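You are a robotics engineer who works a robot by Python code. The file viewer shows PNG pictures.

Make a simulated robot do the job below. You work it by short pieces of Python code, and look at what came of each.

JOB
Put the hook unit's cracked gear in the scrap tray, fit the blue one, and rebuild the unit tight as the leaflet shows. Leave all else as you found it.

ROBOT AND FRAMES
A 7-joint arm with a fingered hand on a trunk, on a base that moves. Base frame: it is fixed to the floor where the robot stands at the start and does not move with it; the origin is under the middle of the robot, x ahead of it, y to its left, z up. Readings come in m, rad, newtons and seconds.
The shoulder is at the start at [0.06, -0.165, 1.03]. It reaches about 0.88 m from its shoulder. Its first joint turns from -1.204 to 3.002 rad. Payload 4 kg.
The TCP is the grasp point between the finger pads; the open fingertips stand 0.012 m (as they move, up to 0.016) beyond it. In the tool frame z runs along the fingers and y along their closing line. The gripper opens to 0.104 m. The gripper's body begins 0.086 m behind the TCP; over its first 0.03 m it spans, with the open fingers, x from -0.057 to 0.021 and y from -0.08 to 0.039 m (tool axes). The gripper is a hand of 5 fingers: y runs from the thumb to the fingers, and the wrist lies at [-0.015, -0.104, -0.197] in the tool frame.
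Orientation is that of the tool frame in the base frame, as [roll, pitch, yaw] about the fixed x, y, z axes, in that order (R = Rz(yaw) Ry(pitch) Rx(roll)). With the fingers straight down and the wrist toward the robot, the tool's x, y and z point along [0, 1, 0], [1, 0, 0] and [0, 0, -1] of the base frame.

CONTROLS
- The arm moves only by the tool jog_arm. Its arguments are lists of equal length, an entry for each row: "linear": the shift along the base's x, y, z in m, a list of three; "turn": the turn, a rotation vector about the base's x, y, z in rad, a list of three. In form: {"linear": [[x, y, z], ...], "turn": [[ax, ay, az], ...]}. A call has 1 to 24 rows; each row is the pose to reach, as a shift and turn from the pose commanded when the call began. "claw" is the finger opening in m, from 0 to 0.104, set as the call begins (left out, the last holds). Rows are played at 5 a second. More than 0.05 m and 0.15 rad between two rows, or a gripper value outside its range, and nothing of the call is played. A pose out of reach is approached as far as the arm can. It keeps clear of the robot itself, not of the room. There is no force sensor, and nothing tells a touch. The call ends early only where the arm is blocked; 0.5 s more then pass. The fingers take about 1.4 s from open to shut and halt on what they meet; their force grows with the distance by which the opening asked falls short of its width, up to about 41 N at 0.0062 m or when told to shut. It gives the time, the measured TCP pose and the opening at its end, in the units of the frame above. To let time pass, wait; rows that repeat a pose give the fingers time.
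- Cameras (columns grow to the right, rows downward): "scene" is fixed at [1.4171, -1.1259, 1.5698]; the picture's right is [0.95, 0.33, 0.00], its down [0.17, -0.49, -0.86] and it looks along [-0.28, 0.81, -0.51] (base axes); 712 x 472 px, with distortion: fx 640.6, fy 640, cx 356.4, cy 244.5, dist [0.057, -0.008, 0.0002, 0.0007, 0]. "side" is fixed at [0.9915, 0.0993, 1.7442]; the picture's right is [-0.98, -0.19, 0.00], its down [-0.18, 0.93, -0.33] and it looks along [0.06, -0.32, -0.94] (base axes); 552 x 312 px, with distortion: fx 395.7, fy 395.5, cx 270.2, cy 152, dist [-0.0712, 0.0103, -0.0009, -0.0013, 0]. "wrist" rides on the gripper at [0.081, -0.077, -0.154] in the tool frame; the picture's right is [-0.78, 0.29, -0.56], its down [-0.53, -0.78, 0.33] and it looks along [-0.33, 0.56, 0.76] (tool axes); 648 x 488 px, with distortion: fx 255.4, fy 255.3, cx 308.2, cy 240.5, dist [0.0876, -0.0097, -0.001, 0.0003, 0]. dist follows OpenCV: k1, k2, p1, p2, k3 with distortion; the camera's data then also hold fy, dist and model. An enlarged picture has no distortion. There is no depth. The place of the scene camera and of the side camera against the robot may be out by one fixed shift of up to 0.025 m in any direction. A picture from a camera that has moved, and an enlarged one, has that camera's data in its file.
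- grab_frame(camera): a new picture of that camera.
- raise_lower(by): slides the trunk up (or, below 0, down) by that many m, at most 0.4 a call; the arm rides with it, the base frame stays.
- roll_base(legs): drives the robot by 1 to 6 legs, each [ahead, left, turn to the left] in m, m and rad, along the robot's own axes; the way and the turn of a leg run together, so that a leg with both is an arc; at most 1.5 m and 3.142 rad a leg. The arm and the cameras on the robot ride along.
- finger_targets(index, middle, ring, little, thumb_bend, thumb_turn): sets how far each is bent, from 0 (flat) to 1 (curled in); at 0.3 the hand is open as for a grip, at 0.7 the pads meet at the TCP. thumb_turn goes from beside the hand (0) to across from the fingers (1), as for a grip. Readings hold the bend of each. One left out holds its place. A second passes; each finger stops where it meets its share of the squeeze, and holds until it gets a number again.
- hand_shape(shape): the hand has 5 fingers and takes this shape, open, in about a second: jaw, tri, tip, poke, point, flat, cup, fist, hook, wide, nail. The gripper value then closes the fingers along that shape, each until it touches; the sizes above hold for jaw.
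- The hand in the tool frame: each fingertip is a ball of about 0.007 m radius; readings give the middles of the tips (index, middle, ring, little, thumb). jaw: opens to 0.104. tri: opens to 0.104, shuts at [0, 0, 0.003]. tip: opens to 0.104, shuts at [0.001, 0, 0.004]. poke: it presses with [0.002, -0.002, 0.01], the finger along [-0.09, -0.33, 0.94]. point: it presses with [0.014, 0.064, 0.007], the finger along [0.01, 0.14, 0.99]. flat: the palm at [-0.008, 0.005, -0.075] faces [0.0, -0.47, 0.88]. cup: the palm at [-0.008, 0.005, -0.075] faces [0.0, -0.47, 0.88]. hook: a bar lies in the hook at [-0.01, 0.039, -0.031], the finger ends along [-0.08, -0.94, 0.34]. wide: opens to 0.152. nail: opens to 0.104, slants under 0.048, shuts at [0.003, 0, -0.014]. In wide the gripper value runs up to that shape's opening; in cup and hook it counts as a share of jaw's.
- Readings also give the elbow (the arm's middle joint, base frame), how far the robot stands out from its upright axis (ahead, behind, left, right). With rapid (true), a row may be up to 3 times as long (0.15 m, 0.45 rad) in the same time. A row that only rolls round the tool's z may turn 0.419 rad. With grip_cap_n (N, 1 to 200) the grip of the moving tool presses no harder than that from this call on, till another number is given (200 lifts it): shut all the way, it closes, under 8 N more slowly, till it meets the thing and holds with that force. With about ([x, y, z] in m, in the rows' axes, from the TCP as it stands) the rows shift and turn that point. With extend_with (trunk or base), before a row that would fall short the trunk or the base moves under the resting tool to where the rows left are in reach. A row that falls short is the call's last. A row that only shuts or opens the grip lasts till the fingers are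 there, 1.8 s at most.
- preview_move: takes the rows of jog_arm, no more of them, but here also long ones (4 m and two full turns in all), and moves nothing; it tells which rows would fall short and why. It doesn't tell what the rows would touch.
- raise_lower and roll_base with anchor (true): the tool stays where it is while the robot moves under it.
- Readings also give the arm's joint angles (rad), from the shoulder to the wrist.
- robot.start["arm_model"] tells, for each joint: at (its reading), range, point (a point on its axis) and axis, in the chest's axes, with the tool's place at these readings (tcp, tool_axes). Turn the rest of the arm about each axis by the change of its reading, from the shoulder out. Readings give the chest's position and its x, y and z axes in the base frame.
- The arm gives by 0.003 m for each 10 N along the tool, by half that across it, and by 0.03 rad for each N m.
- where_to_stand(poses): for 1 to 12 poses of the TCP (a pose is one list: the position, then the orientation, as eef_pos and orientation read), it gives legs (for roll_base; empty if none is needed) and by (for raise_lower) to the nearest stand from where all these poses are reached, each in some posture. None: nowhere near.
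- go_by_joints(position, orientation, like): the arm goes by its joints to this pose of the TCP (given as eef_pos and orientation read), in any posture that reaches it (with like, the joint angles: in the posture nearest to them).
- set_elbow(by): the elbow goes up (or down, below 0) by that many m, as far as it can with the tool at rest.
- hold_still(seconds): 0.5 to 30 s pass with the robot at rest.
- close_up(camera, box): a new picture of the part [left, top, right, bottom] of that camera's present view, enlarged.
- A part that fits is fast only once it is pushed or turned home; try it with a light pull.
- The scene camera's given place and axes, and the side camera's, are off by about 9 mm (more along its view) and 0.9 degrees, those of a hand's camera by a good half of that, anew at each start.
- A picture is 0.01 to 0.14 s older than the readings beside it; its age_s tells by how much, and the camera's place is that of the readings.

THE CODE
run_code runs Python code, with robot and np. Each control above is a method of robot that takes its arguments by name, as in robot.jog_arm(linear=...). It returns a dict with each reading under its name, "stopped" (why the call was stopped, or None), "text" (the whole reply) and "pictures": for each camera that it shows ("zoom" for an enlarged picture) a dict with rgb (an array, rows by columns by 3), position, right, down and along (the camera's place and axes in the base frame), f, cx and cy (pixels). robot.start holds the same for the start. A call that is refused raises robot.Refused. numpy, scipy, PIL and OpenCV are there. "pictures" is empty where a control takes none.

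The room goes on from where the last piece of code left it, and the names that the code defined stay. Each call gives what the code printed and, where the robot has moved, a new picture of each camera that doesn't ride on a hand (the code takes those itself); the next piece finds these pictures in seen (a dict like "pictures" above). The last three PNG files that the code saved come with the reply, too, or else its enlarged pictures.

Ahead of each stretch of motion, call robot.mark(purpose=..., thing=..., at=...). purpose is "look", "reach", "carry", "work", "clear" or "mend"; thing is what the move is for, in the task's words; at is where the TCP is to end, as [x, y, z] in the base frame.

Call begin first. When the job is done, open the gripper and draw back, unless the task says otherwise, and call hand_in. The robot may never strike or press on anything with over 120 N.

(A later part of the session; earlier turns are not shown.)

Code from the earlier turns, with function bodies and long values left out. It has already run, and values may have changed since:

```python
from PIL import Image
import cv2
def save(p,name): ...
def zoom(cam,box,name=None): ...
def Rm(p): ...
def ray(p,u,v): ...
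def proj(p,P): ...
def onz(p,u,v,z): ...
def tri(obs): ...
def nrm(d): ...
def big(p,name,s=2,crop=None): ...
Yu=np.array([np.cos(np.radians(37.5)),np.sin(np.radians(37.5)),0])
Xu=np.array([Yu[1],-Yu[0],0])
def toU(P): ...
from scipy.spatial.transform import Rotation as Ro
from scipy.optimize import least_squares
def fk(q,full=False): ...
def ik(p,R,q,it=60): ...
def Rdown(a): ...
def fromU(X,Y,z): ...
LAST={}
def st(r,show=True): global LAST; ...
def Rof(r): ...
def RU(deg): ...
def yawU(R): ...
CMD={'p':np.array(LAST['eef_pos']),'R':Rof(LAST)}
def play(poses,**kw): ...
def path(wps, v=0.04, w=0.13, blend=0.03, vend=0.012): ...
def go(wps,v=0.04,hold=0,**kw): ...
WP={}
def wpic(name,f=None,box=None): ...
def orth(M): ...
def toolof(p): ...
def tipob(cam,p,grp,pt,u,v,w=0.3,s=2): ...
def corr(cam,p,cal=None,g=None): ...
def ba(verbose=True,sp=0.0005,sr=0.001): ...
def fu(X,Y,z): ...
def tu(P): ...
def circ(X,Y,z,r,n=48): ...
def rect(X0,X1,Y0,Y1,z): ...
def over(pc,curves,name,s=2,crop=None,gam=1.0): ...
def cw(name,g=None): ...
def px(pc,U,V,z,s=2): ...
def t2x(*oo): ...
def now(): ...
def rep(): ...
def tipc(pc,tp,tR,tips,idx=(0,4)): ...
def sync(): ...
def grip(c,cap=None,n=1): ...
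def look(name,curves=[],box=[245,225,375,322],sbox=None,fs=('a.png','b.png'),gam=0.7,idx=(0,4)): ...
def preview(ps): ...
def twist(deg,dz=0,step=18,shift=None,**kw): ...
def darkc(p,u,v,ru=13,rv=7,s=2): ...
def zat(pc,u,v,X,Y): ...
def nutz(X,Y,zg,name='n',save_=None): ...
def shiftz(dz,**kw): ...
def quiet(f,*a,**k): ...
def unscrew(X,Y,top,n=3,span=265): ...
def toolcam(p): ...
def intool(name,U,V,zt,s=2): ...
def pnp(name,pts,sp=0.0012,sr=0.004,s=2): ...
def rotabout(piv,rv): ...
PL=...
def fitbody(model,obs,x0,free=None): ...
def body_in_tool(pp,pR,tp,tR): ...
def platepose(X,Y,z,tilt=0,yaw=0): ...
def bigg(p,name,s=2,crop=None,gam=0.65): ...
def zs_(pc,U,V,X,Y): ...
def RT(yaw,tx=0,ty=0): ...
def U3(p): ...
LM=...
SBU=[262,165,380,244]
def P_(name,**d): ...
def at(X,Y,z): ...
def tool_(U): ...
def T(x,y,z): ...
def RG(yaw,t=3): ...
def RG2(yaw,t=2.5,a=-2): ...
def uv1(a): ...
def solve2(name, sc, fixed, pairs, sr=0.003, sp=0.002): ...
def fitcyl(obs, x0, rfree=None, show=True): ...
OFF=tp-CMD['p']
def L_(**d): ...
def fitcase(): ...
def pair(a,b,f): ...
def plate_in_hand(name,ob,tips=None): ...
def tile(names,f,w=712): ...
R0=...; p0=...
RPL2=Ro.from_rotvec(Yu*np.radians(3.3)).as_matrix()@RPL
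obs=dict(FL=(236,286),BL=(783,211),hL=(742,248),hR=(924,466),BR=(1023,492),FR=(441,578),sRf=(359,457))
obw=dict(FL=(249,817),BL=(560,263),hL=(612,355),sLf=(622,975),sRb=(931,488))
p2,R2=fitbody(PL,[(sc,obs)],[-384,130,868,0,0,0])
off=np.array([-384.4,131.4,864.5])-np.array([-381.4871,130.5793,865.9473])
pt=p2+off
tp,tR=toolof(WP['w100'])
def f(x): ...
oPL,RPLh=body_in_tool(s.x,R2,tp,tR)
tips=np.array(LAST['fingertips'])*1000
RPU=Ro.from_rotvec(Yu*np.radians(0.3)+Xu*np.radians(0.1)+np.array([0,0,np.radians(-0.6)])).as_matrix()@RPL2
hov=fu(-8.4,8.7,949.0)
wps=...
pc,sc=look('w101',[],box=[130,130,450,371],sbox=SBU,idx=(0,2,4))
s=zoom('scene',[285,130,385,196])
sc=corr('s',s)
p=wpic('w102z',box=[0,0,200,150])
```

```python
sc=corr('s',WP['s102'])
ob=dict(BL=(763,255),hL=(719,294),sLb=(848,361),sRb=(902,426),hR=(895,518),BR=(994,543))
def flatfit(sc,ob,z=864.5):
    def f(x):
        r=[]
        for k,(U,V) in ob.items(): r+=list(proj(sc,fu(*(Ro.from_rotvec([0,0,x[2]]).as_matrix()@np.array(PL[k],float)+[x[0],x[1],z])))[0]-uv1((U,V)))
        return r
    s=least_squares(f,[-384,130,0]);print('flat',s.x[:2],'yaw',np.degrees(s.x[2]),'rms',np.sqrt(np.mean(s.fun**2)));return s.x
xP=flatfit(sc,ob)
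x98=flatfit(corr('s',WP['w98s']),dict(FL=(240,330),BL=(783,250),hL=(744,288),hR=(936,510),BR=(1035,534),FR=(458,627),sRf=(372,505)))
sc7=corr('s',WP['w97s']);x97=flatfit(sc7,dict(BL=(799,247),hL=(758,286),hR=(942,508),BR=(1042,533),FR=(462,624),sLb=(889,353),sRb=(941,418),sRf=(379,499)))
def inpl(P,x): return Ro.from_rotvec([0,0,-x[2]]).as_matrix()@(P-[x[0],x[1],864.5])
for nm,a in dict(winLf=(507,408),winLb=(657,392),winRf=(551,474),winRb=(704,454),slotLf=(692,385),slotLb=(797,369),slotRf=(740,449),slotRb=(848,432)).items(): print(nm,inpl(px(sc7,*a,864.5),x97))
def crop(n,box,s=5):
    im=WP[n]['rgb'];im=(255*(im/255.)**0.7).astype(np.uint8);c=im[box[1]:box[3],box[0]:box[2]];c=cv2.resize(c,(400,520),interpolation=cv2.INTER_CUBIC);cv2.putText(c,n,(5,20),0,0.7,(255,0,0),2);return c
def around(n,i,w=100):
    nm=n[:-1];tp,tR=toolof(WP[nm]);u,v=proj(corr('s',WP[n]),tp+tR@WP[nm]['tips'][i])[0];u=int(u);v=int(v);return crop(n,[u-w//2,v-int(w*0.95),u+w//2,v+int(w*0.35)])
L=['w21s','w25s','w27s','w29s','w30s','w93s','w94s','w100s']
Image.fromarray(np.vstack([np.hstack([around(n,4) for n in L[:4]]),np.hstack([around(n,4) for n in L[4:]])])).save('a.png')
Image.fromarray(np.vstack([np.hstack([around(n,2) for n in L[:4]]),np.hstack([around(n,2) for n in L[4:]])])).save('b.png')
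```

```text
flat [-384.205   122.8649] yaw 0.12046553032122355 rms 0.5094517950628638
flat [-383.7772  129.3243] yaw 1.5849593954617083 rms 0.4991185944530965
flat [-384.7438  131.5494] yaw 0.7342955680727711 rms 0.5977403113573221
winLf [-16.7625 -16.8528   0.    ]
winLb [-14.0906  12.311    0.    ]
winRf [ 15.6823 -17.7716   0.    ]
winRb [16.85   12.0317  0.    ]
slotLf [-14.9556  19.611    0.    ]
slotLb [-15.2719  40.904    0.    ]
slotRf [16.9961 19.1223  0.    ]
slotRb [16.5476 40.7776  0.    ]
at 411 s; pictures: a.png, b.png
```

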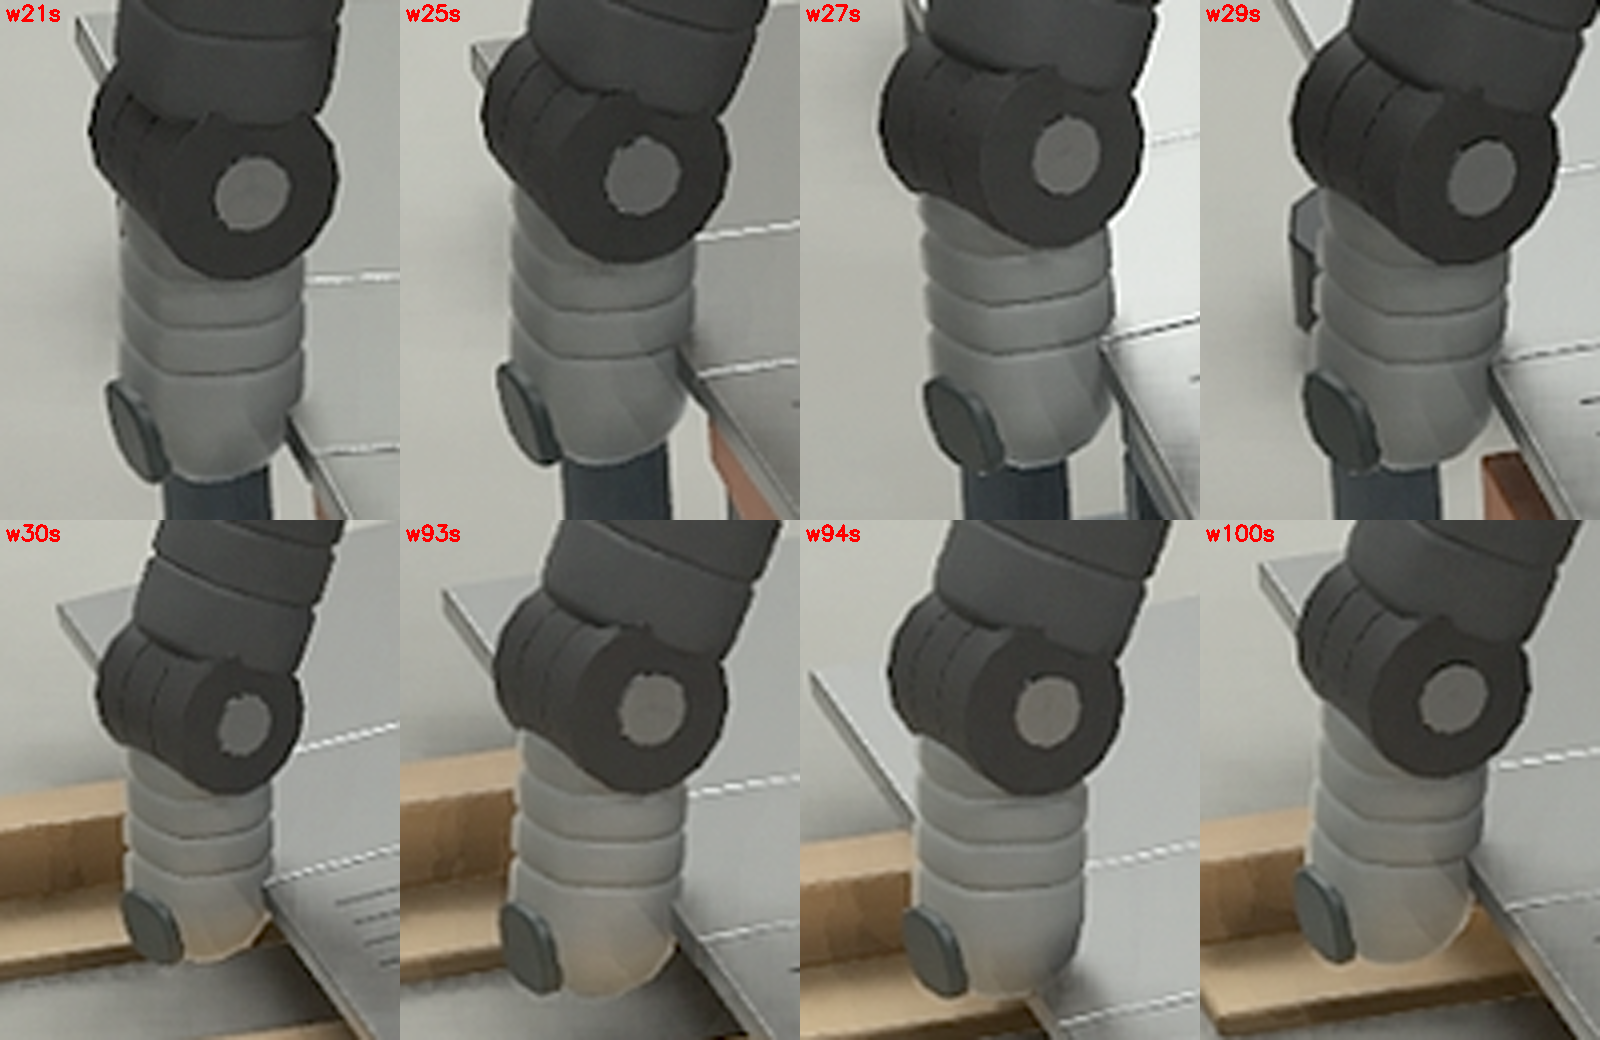

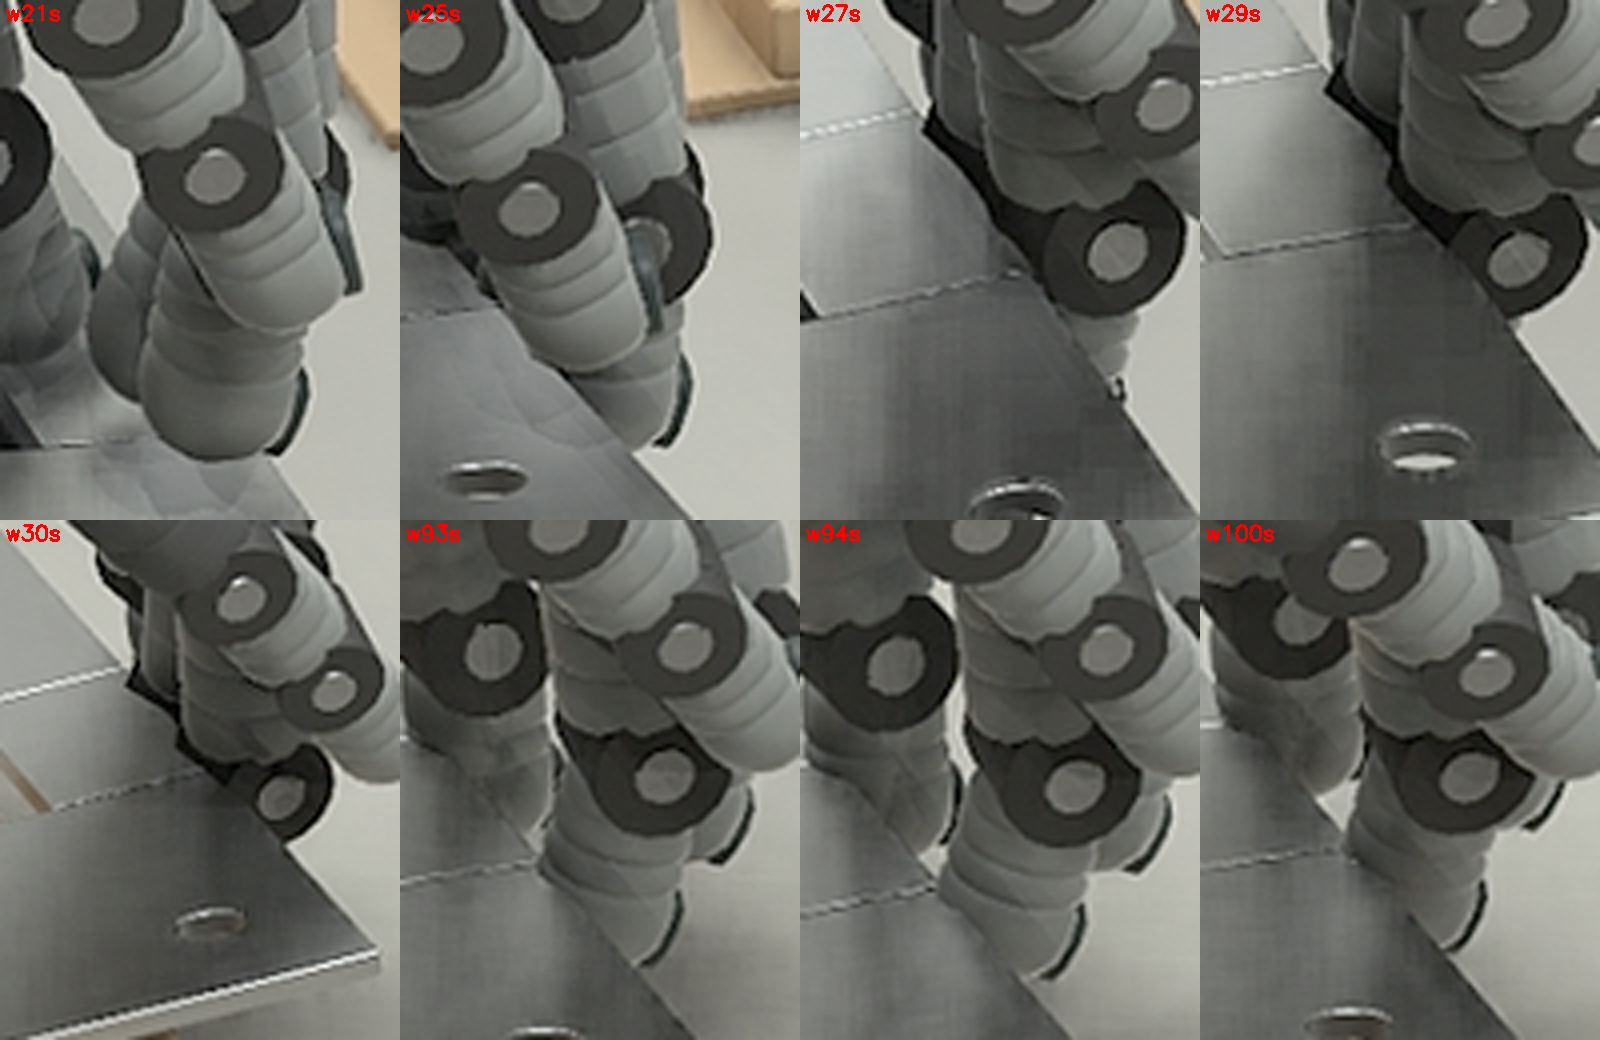

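```python
def rect_tool(n,xp=14.0,yr=(30,85),zr=(-55,15),s=7):
    pc=cw(n);tp,tR=toolof(WP[n])
    ys=np.arange(yr[0],yr[1],1/s);zs=np.arange(zr[0],zr[1],1/s)
    Y,Z=np.meshgrid(ys,zs);P=np.stack([np.full(Y.size,xp),Y.ravel(),Z.ravel()],1)/1000
    uv=proj(pc,tp+P@tR.T).astype(np.float32)
    im=cv2.remap(pc['rgb'],uv[:,0].reshape(Y.shape),uv[:,1].reshape(Y.shape),cv2.INTER_CUBIC)
    im=np.ascontiguousarray((255*(im/255.)**0.7).astype(np.uint8))
    for y in range(40,85,10): cv2.line(im,(int((y-yr[0])*s),0),(int((y-yr[0])*s),im.shape[0]),(255,255,0),1)
    for z in range(-50,15,10): cv2.line(im,(0,int((z-zr[0])*s)),(im.shape[1],int((z-zr[0])*s)),(255,255,0),1)
    t=WP[n]['tips'][0]*1000;cv2.putText(im,'%s %.1f %.1f'%(n,t[1],t[2]),(5,20),0,0.7,(255,0,0),2);return im
L=['w97','w19','w1a','w101','w20','w23','w93','w100']
Image.fromarray(np.vstack([np.hstack([rect_tool(n) for n in L[:4]]),np.hstack([rect_tool(n) for n in L[4:]])])).save('a.png')
for k,p in WP.items():
    if 'tips' in p and k[0]=='w' and k[1:].isdigit() and 36<=int(k[1:])<=91:
        t=p['tips']*1000;print(k,np.round(t[[0,1,4]].ravel(),1))
```

```text
w36 [ -0.8  31.8   4.2  -8.5  -3.5 -47.9  -0.1 -37.3   2.3]
w37 [  0.1  23.8   4.1  -9.2  -3.1 -53.    0.1 -25.7   2.6]
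w38 [  0.1  23.8   4.1  -9.2  -1.2 -59.1   0.1 -25.7   2.6]
w39 [ -1.8  31.5   3.9  -8.8  -2.7 -47.7  -0.2 -34.2   3.2]
w40 [  9.   25.7   3.8  -8.7  24.1   2.4  -0.5 -23.9   2.1]
w41 [  8.6  12.7   3.7  -9.1  13.1   4.1   0.2 -15.7   3.1]
w42 [  8.5  11.6   4.5  -9.1  13.1   4.1   0.2 -15.7   3.1]
w43 [  9.2  24.6   3.7  -8.9  25.5   4.7  -0.5 -26.    3.2]
w44 [  8.7  33.1   4.1  -8.7  33.7   3.7  -0.1 -33.9   3.2]
w45 [  8.5  23.7   4.1  -9.   24.4   4.1  -0.3 -23.5   3.3]
w46 [  8.6  22.5   3.6  -8.5  24.2   3.9  -0.3 -23.5   3.3]
w47 [  8.6  22.5   3.6  -8.5  24.2   3.9  -0.3 -23.5   3.3]
w48 [  8.9  35.4   4.2  -8.6  34.8   3.    0.1 -36.    3.3]
w49 [  9.7  37.6   3.6  -9.6  38.1   3.2   0.1 -37.8   2.9]
w50 [  7.8  26.9   3.7  -8.7  27.1   4.4   0.2 -31.1   2.9]
w51 [  8.4  26.1   4.2  -8.7  27.1   4.4  -0.9 -29.5   2.6]
w52 [  8.4  26.1   4.2  -8.7  27.1   4.4  -0.9 -29.5   2.6]
w53 [  8.6  25.8   4.4  -8.8  25.8   3.6   0.2 -27.5   2.4]
w54 [  9.3  16.7   3.9  -9.   13.6   3.9  -0.5 -17.6   3.5]
w55 [  9.3  16.7   3.9  -8.9  12.8   2.4   1.2 -18.    3.2]
w56 [  9.3  16.7   3.9  -8.8  13.4   3.6   0.1 -17.9   2.6]
w57 [  7.8  24.9   4.4  -8.9  25.8   4.1  -0.1 -26.1   3.7]
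w58 [  9.4  18.7   4.1  -9.   18.7   4.5  -0.1 -17.8   3.2]
w59 [  8.5  14.6   4.7  -9.5  14.8   4.6  -0.5 -17.3   3.5]
w60 [  8.9  14.9   3.7  -8.9  14.    4.3   0.5 -17.    3.5]
w61 [  9.2  16.1   4.7  -8.9  14.    4.3   2.  -16.    3. ]
w62 [  8.7  23.8   3.6  -8.7  24.1   4.7   0.2 -25.    3.2]
w63 [  8.7  23.8   3.6  -8.7  24.1   4.7   0.2 -25.    3.2]
w64 [  8.1  12.    4.1  -8.7  13.5   4.    0.1 -18.4   2.9]
w65 [  9.3  10.6   4.2  -8.7  13.4   4.3   0.  -17.6   2.9]
w66 [  9.3  10.6   4.2  -8.7  13.4   4.3   0.  -17.6   2.9]
w67 [  8.8  12.2   3.9  -8.7  13.4   4.3   0.  -17.6   2.9]
w68 [  9.3  24.8   4.4  -8.9  25.8   4.3   0.3 -26.2   2.5]
w69 [  8.9  15.1   5.1  -9.2  15.    4.    0.1 -19.3   2.5]
w70 [  9.4  14.3   4.5  -9.2  15.    4.    0.1 -19.3   2.5]
w71 [  9.5  15.3   3.2  -9.2  15.    4.    1.  -18.8   3.6]
w72 [  9.1  37.1   3.9  -7.8  36.9   5.2  -0.7 -37.3   2.5]
w73 [  8.6  26.6   4.   -8.6  28.6   3.7  -0.3 -29.3   3.2]
w74 [  8.6  26.6   4.   -8.6  28.6   3.7  -0.3 -29.3   3.2]
w75 [  9.8  34.8   4.1  -8.4  35.2   3.9  -0.6 -35.9   3.4]
w76 [  8.8  23.3   2.9  -9.1  22.8   4.   -0.4 -26.5   4. ]
w77 [  8.8  23.3   2.9  -9.1  22.8   4.    0.6 -25.1   2.7]
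w78 [  9.1  31.9   3.8  -8.7  32.4   4.4  -0.1 -32.5   3. ]
w79 [  8.6  24.7   4.3  -8.2  24.8   4.1   0.1 -25.    2.9]
w80 [  9.6  10.9   4.4  -8.1  10.8   4.2  -0.1 -17.4   3.2]
w81 [  9.2  12.1   4.   -8.1  10.8   4.2   1.  -16.5   3.7]
w82 [  9.1  24.6   3.8  -7.7  25.    3.1   0.3 -24.9   3.1]
w83 [ -0.7  34.3   4.8  -9.8  -3.2 -47.3  -0.4 -34.8   3.1]
w84 [ -0.3  22.8   4.1  -8.7  -4.6 -53.5   0.5 -26.6   3.2]
w85 [ -0.3  22.8   4.1  -8.   -2.9 -57.6   0.5 -26.6   3.2]
w86 [ -0.3  22.8   4.1  -8.   -2.9 -57.6   0.5 -26.6   3.2]
w87 [  9.9  29.7   3.6  -9.2  29.9   3.2   1.1 -31.2   2.8]
w88 [  8.7  20.1   4.2  -8.9  19.8   4.1   0.1 -20.6   3.7]
w89 [  7.8  20.4   4.5  -8.9  19.8   4.1   0.1 -20.6   3.7]
w90 [  7.8  20.4   4.5  -9.4  20.5   3.1   0.1 -20.6   3.7]
w91 [  9.6  27.2   4.   -9.3  27.8   4.3  -0.3 -28.8   2.9]
at 411 s; pictures: a.png
```

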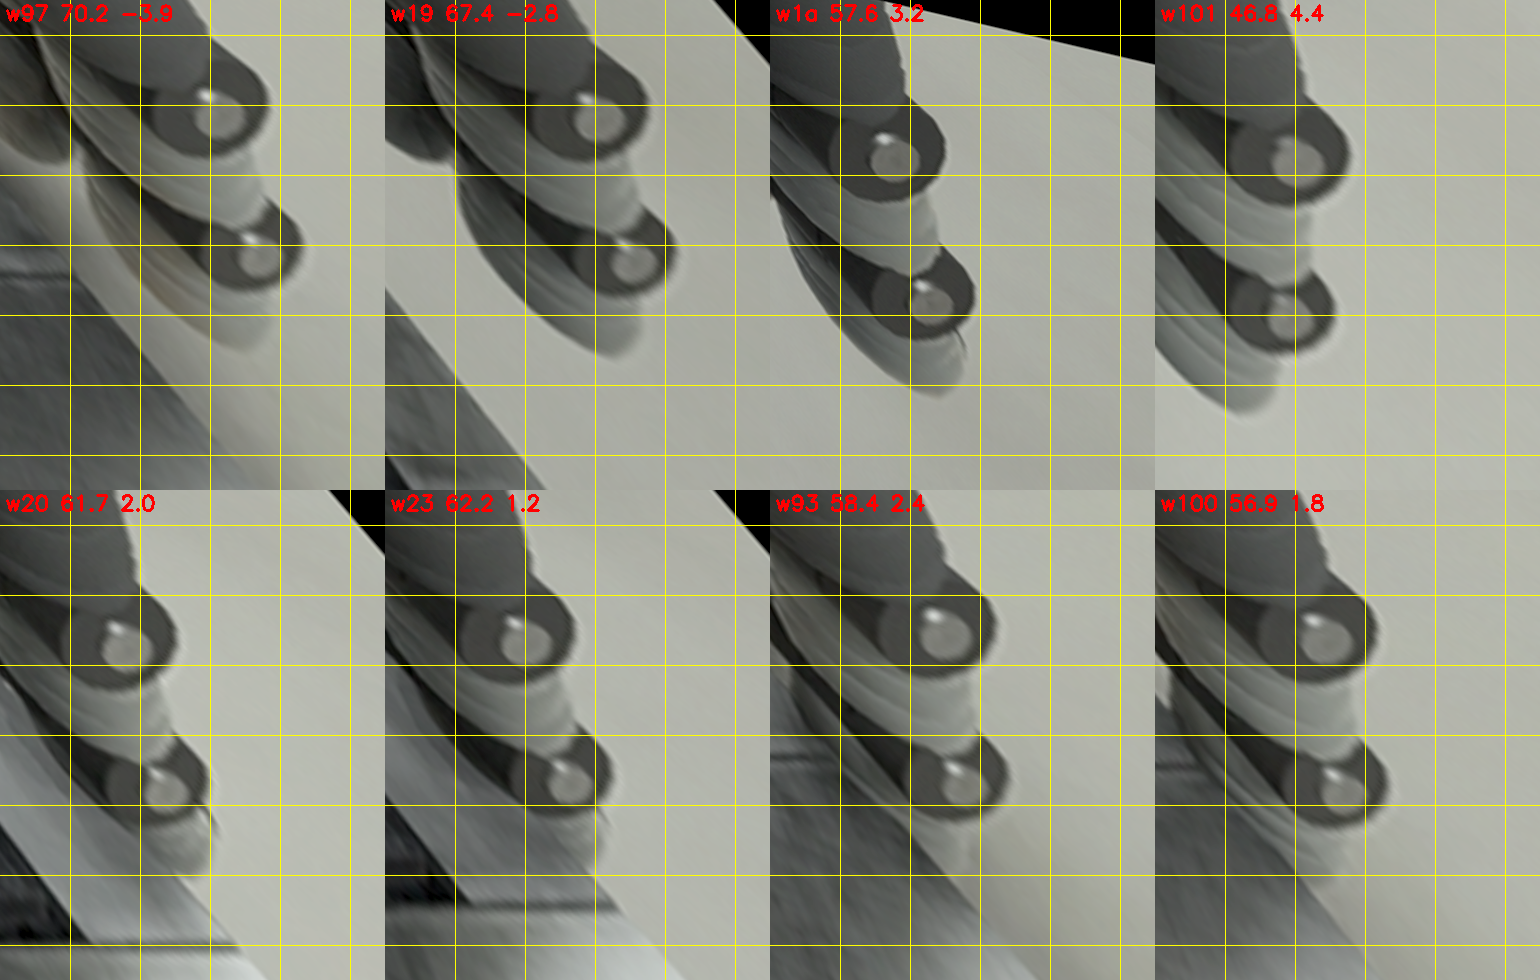

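```python
L=['w44','w72','w73','w76']
Image.fromarray(np.hstack([rect_tool(n,xp=17,yr=(5,60)) for n in L])).save('a.png')
tile(['w73s','w72s','w50s','w46s'],'b.png',w=800)
for n in ['w73','w72','w50','w46','w44']: print(n,round(yawU(WP[n]['tR']),1))
```

```text
w73 89.9
w72 90.0
w50 89.8
w46 89.7
w44 89.8
at 411 s; pictures: a.png, b.png
```

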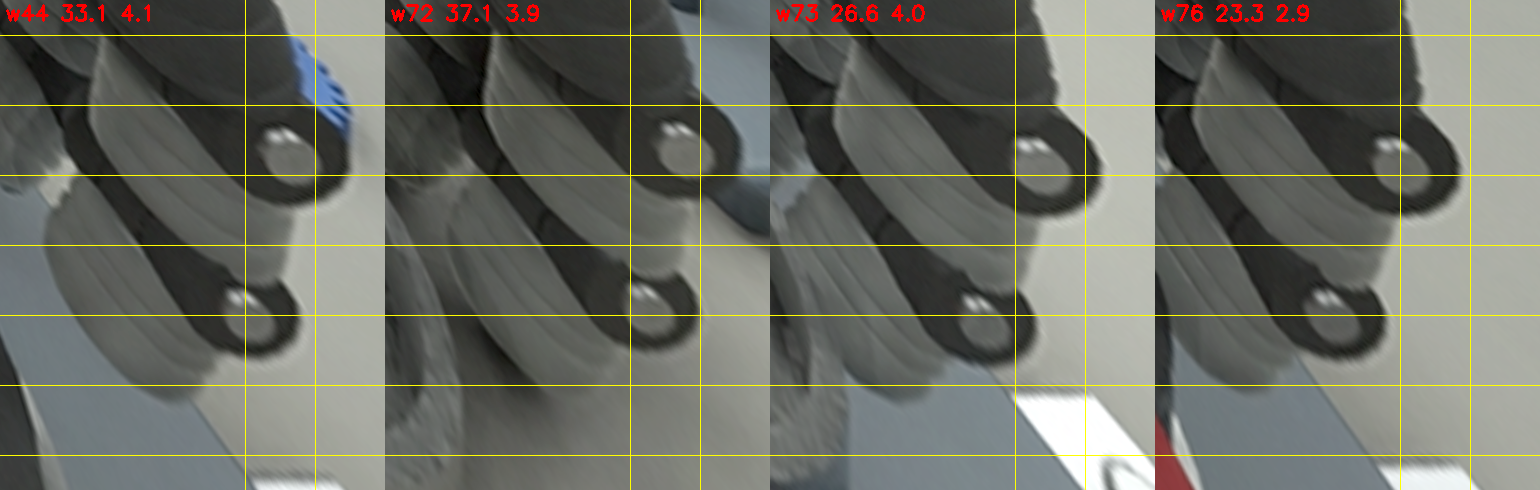

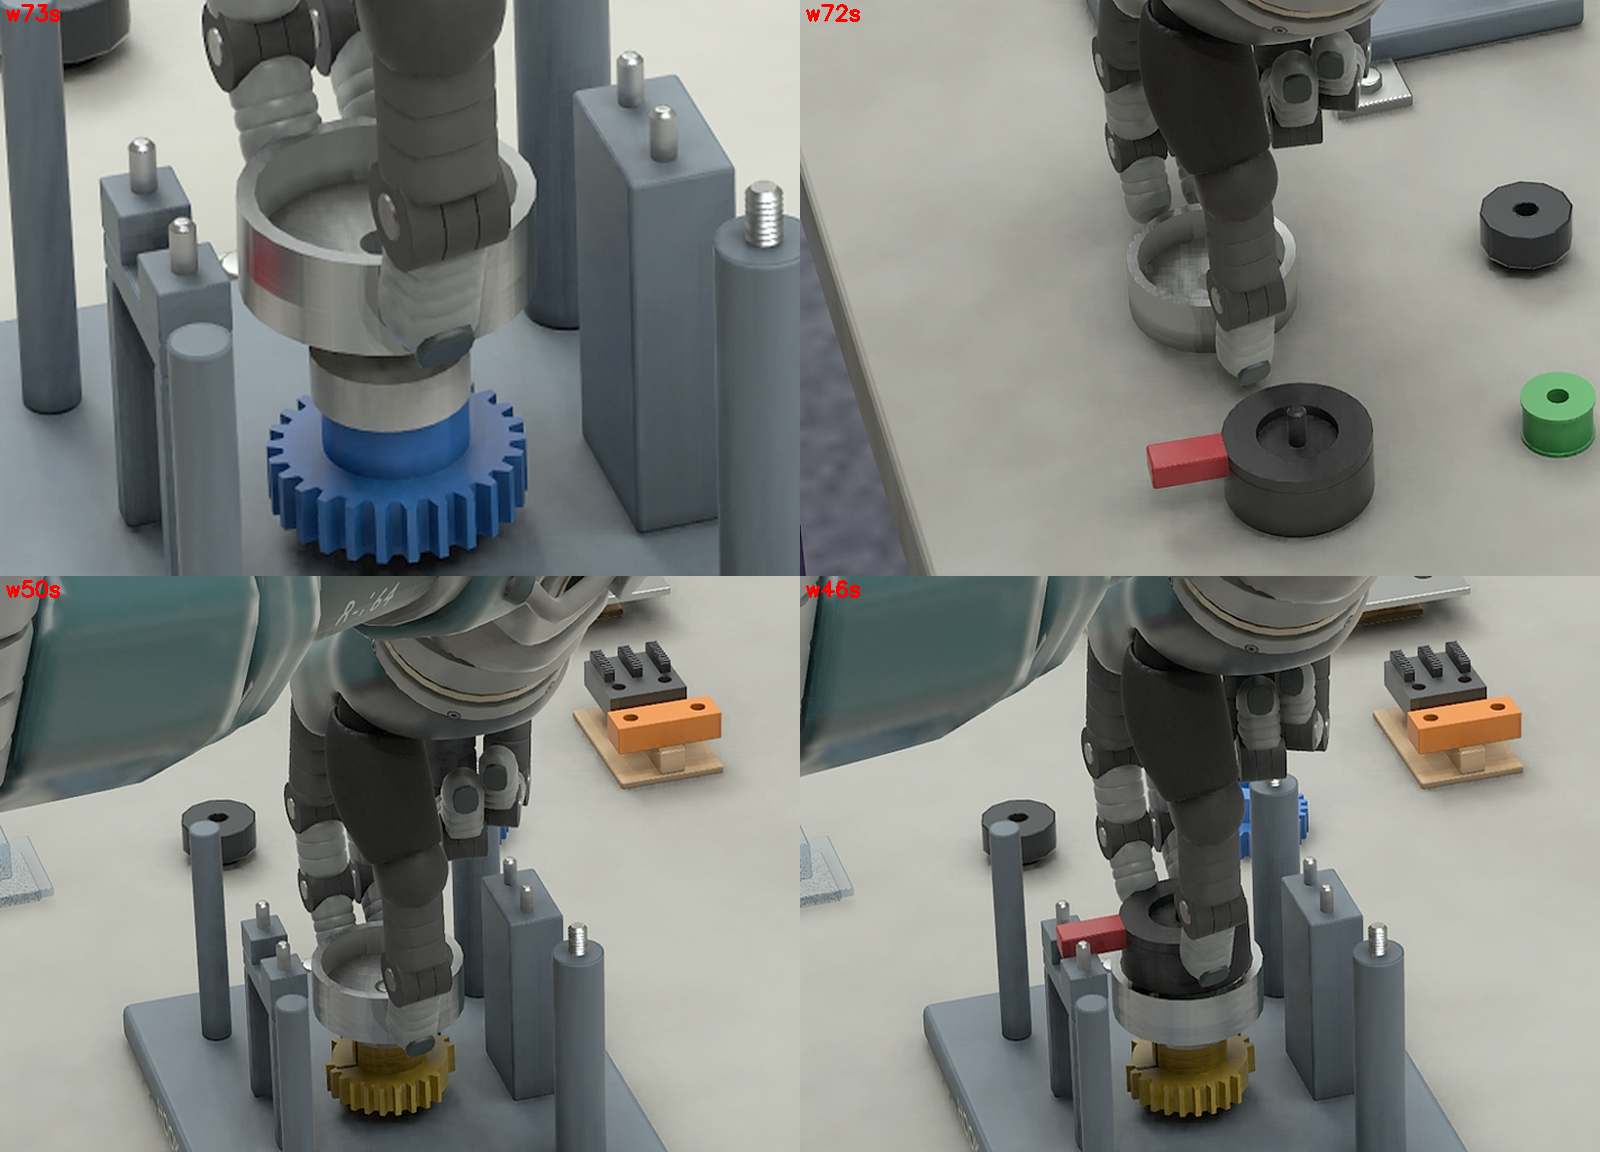

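```python
RW2=RG2(0.4,0,-3)
G=fu(-379.5,157.5,866.0)
wps=[(fu(-20,14,975),RPU,0.02),(fu(-200,85,975),RG2(0.2,-4,-2.5)),(fu(-360,150,925),RW2),(G+[0,0,0.04],RW2)]
r=preview([(w[0],w[1]) for w in wps]+[(G,RW2),(G+[0,0,0.04],RW2),(fu(-300,130,960),RW2),(fu(2.5,36,965),RW2),(fu(2.5,36,940),RW2)])
```

```text
would fall short: row 5 (row 5: joint 2 at its end (1 is at the shoulder); short by 0.025 m and 0.0 rad; another posture of the arm reaches the last pose; with extend_with the robot looks for a place from which the rows are in reach)
fingertips at the last pose, as now bent (base frame): [[1.013, 0.055, 0.936], [1.041, 0.055, 0.945], [1.032, 0.027, 0.941], [1.057, 0.027, 0.97], [0.947, -0.015, 0.934]]
at 411 s; pictures: scene, side
```

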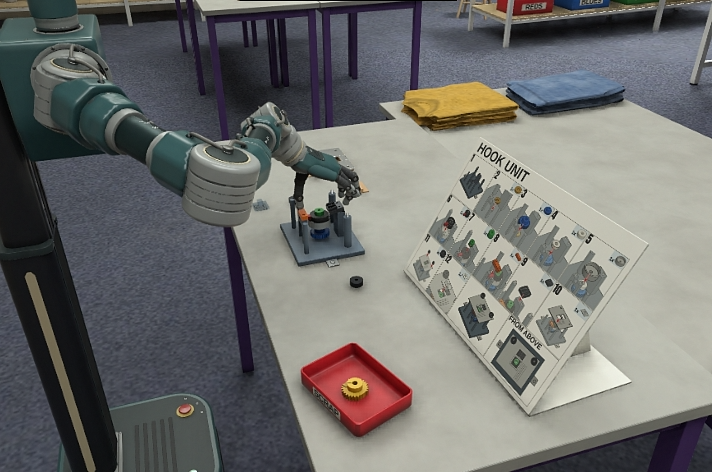

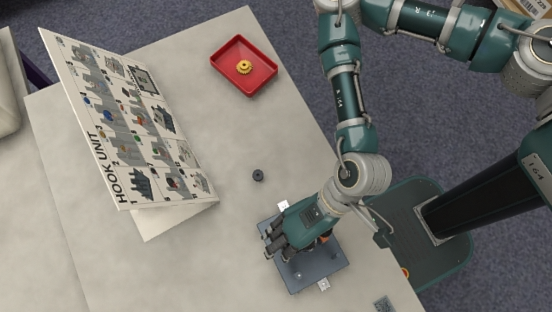

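```python
for t,a in [(-2,-3),(-3,-3),(-4,-3),(-5,-3),(-6,-3),(-4,-1.5),(-4,-4.5)]:
    Rw=RG2(0.4,t,a)
    print(t,a,end=': ')
    ps=[(fu(-20,14,975),RPU),(fu(-200,85,975),RG2(0.2,-6,-2.5)),(fu(-360,150,925),Rw),(G+[0,0,0.04],Rw),(G+[0,0,0.02],Rw),(G,Rw),(G+[0,0,-0.004]+Yu*0.003-Xu*0.003,Rw),(G+[0,0,0.04],Rw),(fu(-300,130,960),Rw),(fu(2.5,36,965),Rw),(fu(2.5,36,940),Rw)]
    lin=[[float(a) for a in (p-CMD['p'])] for p,R in ps];tr=[[float(a) for a in Ro.from_matrix(R@CMD['R'].T).as_rotvec()] for p,R in ps]
    print(robot.preview_move(linear=lin,turn=tr)['text'].split('\n')[0][:150])
print([(j['range']) for j in robot.start['arm_model']['joints']] if 'joints' in robot.start['arm_model'] else robot.start['arm_model'])
```

```text
-2 -3: would fall short: row 7 (row 7: joint 2 at its end (1 is at the shoulder); short by 0.006 m and 0.0 rad; another posture of the arm reaches the last p
-3 -3: every row is in reach
-4 -3: every row is in reach
-5 -3: every row is in reach
-6 -3: every row is in reach
-4 -1.5: every row is in reach
-4 -4.5: every row is in reach
{'at': [2.28865, -0.09826, -1.21597, 1.91934, 1.76278, -1.86925, 2.05931], 'range': [[-1.15192, 2.96706], [-0.40143, 2.56563], [-2.56563, 2.56563], [0.03491, 2.51327], [-2.86234, 2.86234], [-2.00713, 2.00713], [-3.00197, 3.00197]], 'point': [[0.0583, -0.0947, 0.0], [0.0583, -0.1647, 0.0], [0.1347, -0.1547, 0.0669], [0.3068, -0.1126, 0.227], [0.264, -0.018, 0.2371], [0.1474, 0.1656, 0.2293], [0.1806, 0.1656, 0.1855]], 'axis': [[0.0, -1.0, 0.0003], [0.659, -0.0002, -0.7521], [0.7485, 0.0983, 0.6558], [-0.5923, -0.3455, 0.7279], [-0.5359, 0.8436, -0.0357], [0.7036, 0.4695, 0.5334], [0.6036, 0.0012, -0.7973]], 'slides': [False, False, False, False, False, False, False], 'tcp': [0.2523, 0.1808, 0.0323], 'tool_axes': [[-0.0009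, 1.0, 0.0008], [1.0, 0.0009, 0.0022], [0.0022, 0.0008, -1.0]]}
at 411 s; pictures: scene, side
```

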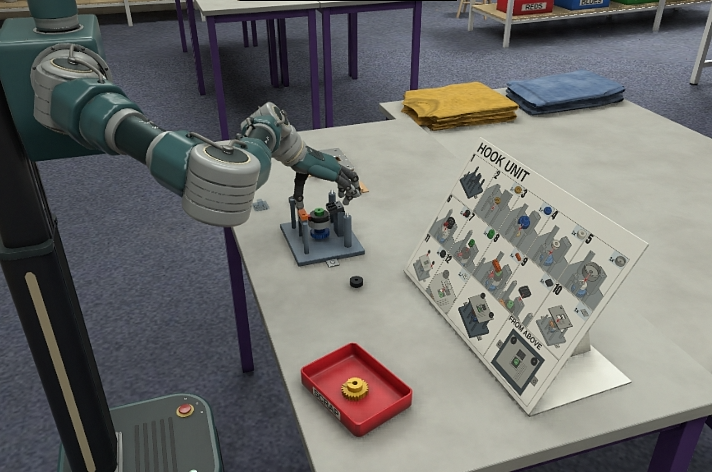

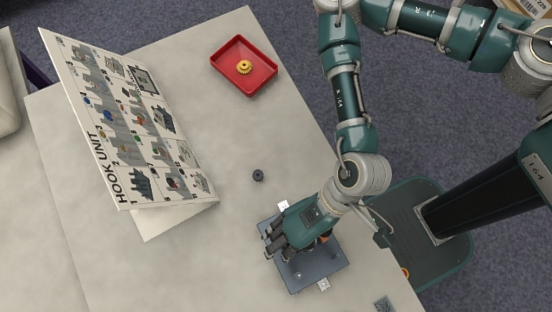

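```python
RW2=RG2(0.4,-3.5,-3)
robot.mark(purpose='mend',thing='top plate',at=[float(a) for a in G])
go([(fu(-20,14,975),RPU,0.02),(fu(-200,85,975),RG2(0.2,-6,-2.5)),(fu(-355,150,935),RW2),(G+[0,0,0.045],RW2)],v=0.04)
r=robot.hand_shape(shape='tri');st(r)
go([(G+[0,0,0.016],RW2)],v=0.01,claw=0.058)
print(np.array(LAST['fingertips'])*1000)
pc,sc=look('w103',[],box=[160,150,440,361],sbox=[285,130,385,196],idx=(0,1,4))
```

```text
t 414.9 stopped None pos [0.8428 0.3977 0.9111] U [-0.3807  0.1577  0.9111] rpy [ 3.092 -0.061  2.23 ] gap 0.0803
   err mm [-0.5802  1.0509  0.1   ] rot mrad [-1.7626  2.1284 -2.1073] yaw 0.1 q [1.297, -0.339, -1.593, 0.775, 0.675, -1.133, 1.337]
t 415.8 stopped None pos [0.8429 0.3979 0.9112] U [-0.3808  0.1579  0.9112] rpy [ 3.09  -0.06   2.229] gap 0.0956
t 417.3 stopped None pos [0.8428 0.3981 0.8799] U [-0.381   0.1579  0.8799] rpy [ 3.091 -0.061  2.23 ] gap 0.0552
   err mm [-0.5802  1.4509 -2.1   ] rot mrad [-1.1503  1.3401 -2.1683] yaw 0.1 q [1.243, -0.361, -1.611, 0.707, 0.641, -1.079, 1.34]
[[  8.2  35.3   4.3]
 [ -9.9  36.2   4.2]
 [-25.2  -6.5 -54.9]
 [-36.   -8.3 -61.8]
 [  0.4 -36.1   2.4]]
w103 tool U [-381.191   156.2353  882.114 ] yaw 0.08 tilt mrad [-61.7413  51.4505]
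at 417 s; pictures: scene, side, a.png, b.png
```

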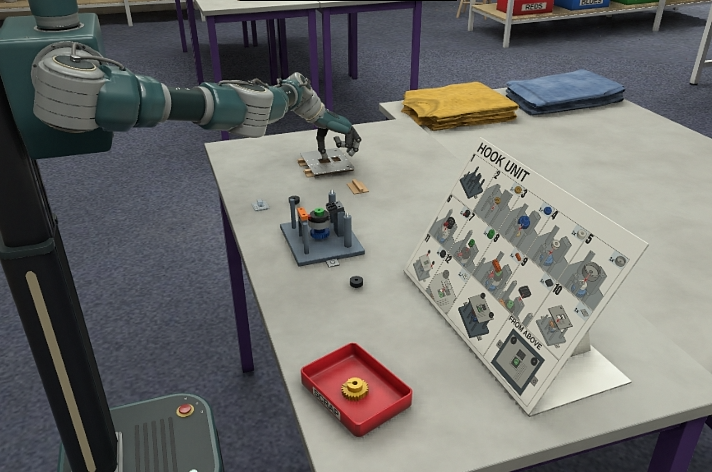

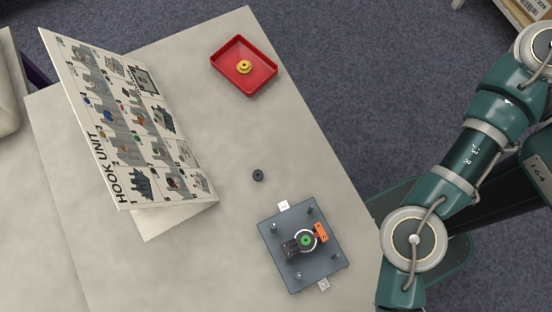

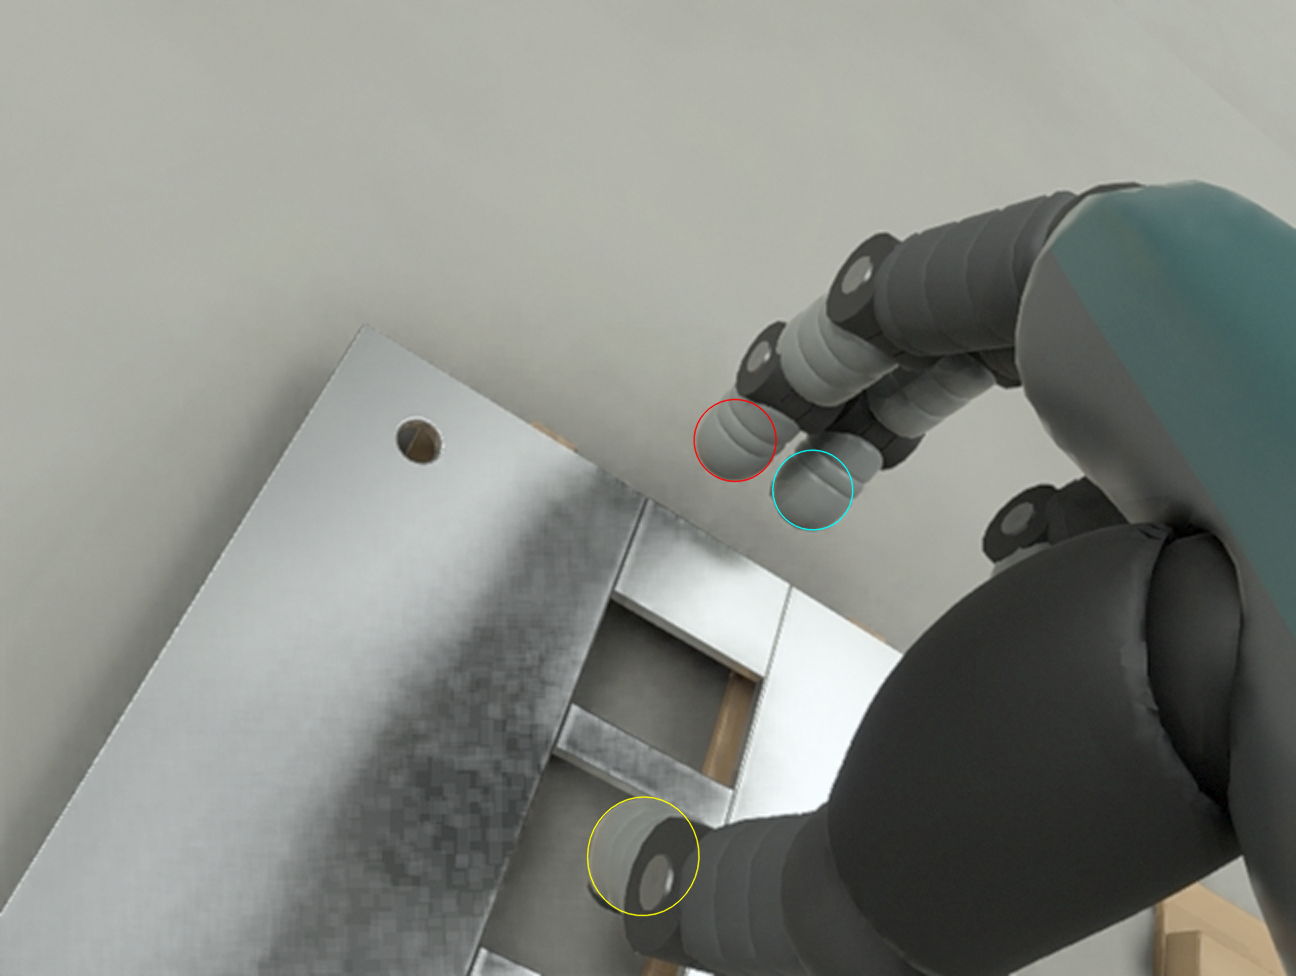

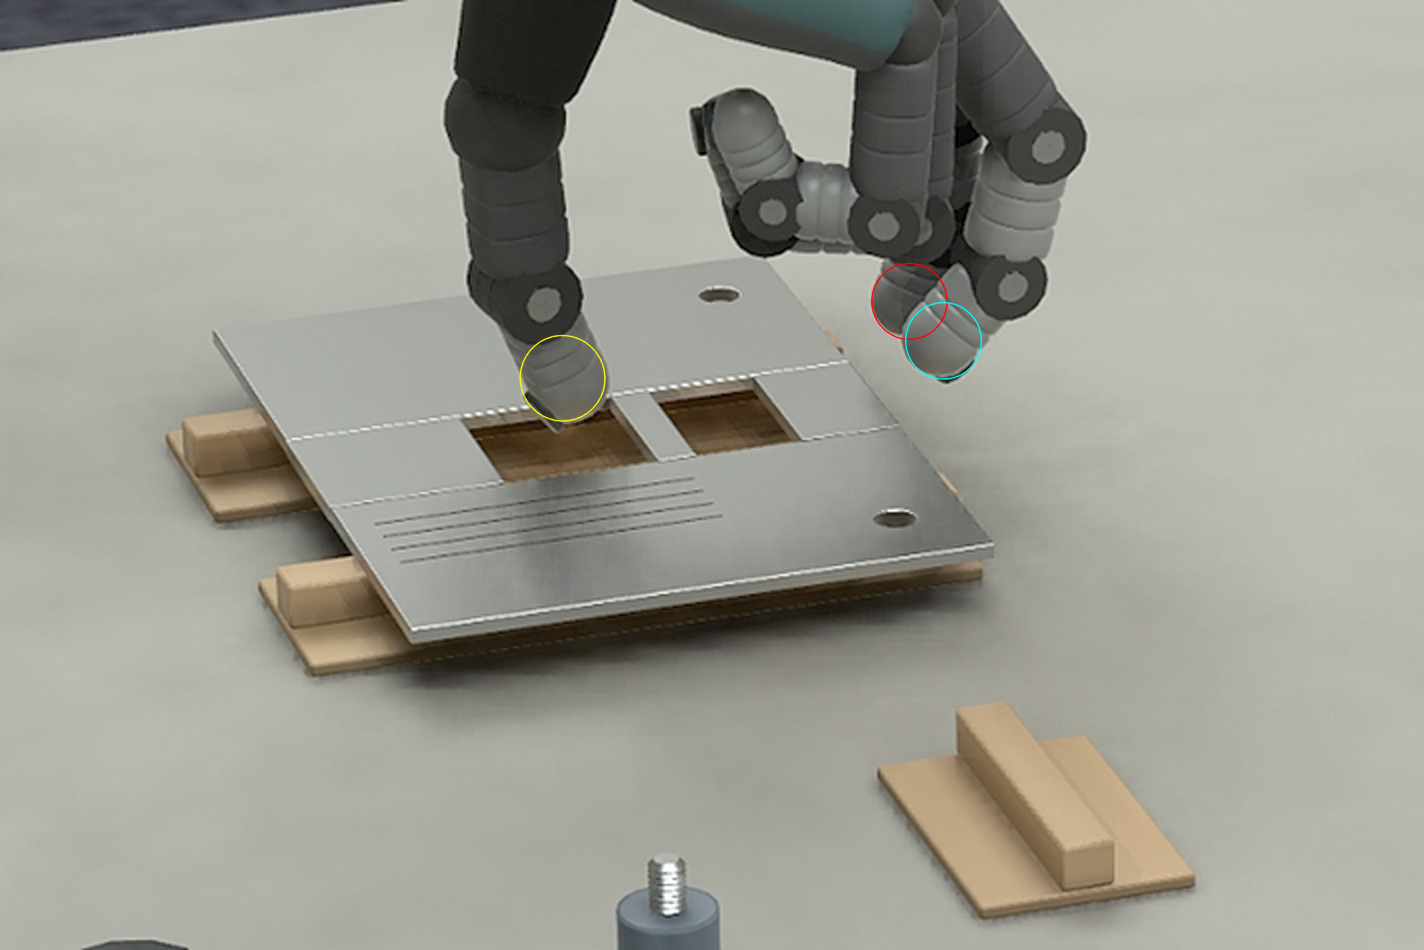

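```python
obs=dict(FL=(214,331),FR=(411,631),BR=(994,543),hL=(719,294),hR=(895,518),sLb=(848,361),sRb=(902,426),sRf=(333,505),sLf=(288,440))
xP=flatfit(sc,obs)
PL.update(winLb=(-16.2,12.2,0),winLf=(-16.2,-17.3,0),slotLf=(-16.2,19.4,0),slotRf=(16.2,19.4,0),slotLb=(-16.2,40.9,0),slotRb=(16.2,40.9,0),winRb=(16.2,12.2,0),winRf=(16.2,-17.3,0))
obw=dict(BL=(365,323),hL=(419,440),sLb=(650,499),sRb=(791,586),slotLb=(619,591),slotRb=(765,677),slotLf=(572,703),slotRf=(734,789),winLb=(556,745),winLf=(481,947))
def PW(k,x=None,z=864.5):
    x=xP if x is None else x
    return fu(*(Ro.from_rotvec([0,0,x[2]]).as_matrix()@np.array(PL[k],float)+[x[0],x[1],z]))
tp,tR,pc2=solve2('w103',sc,[(PW(k),v) for k,v in obw.items()],[],sp=0.004)
print('tcp in plate',inpl(tu(tp),xP))
for k,v in obw.items(): print(k,inpl(px(pc2,*v,864.5),xP))
for nm,t in dict(index=(8.6,29,4),middle=(-8.8,29,4.1),thumb=(0,-29.5,2.9)).items(): print(nm,inpl(tu(tp+tR@np.array(t)/1000),xP))
over(sc,tipc(sc,tp,tR,LAST['fingertips'],(0,1,4)),'a.png',gam=0.7)
```

```text
flat [-384.1788  122.721 ] yaw 0.1624620332339768 rms 0.6437490699356374
w103 tool [-385.2823  158.8316  878.7433] vs cmd [-5.7823  1.3316 -3.2567] yaw 0.05 tilt [-59.2  49.8] res [-0.4  0.1  0.9  0.6 -1.5 -0.9  0.6  0.3 -3.7 -2.4  1.9  0.3 -0.5  0.9  1.7  3.7 -0.3  1.2  1.1 -3.3]
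tcp in plate [-1.0011 36.1136 14.2433]
BL [-72.7504  59.8647   0.    ]
hL [-56.2105  46.2069   0.    ]
sLb [-15.8093  59.797    0.    ]
sRb [16.0378 59.773   0.    ]
slotLb [-15.283   40.8628   0.    ]
slotRb [15.7518 40.7298  0.    ]
slotLf [-16.1638  19.5982   0.    ]
slotRf [15.6178 19.91    0.    ]
winLb [-16.2181  12.4306   0.    ]
winLf [-16.1797 -17.8309   0.    ]
index [-9.7639 65.2692 12.212 ]
middle [ 7.5998 65.2906 11.0846]
thumb [-1.2316  6.7955  9.8784]
at 417 s; pictures: a.png
```

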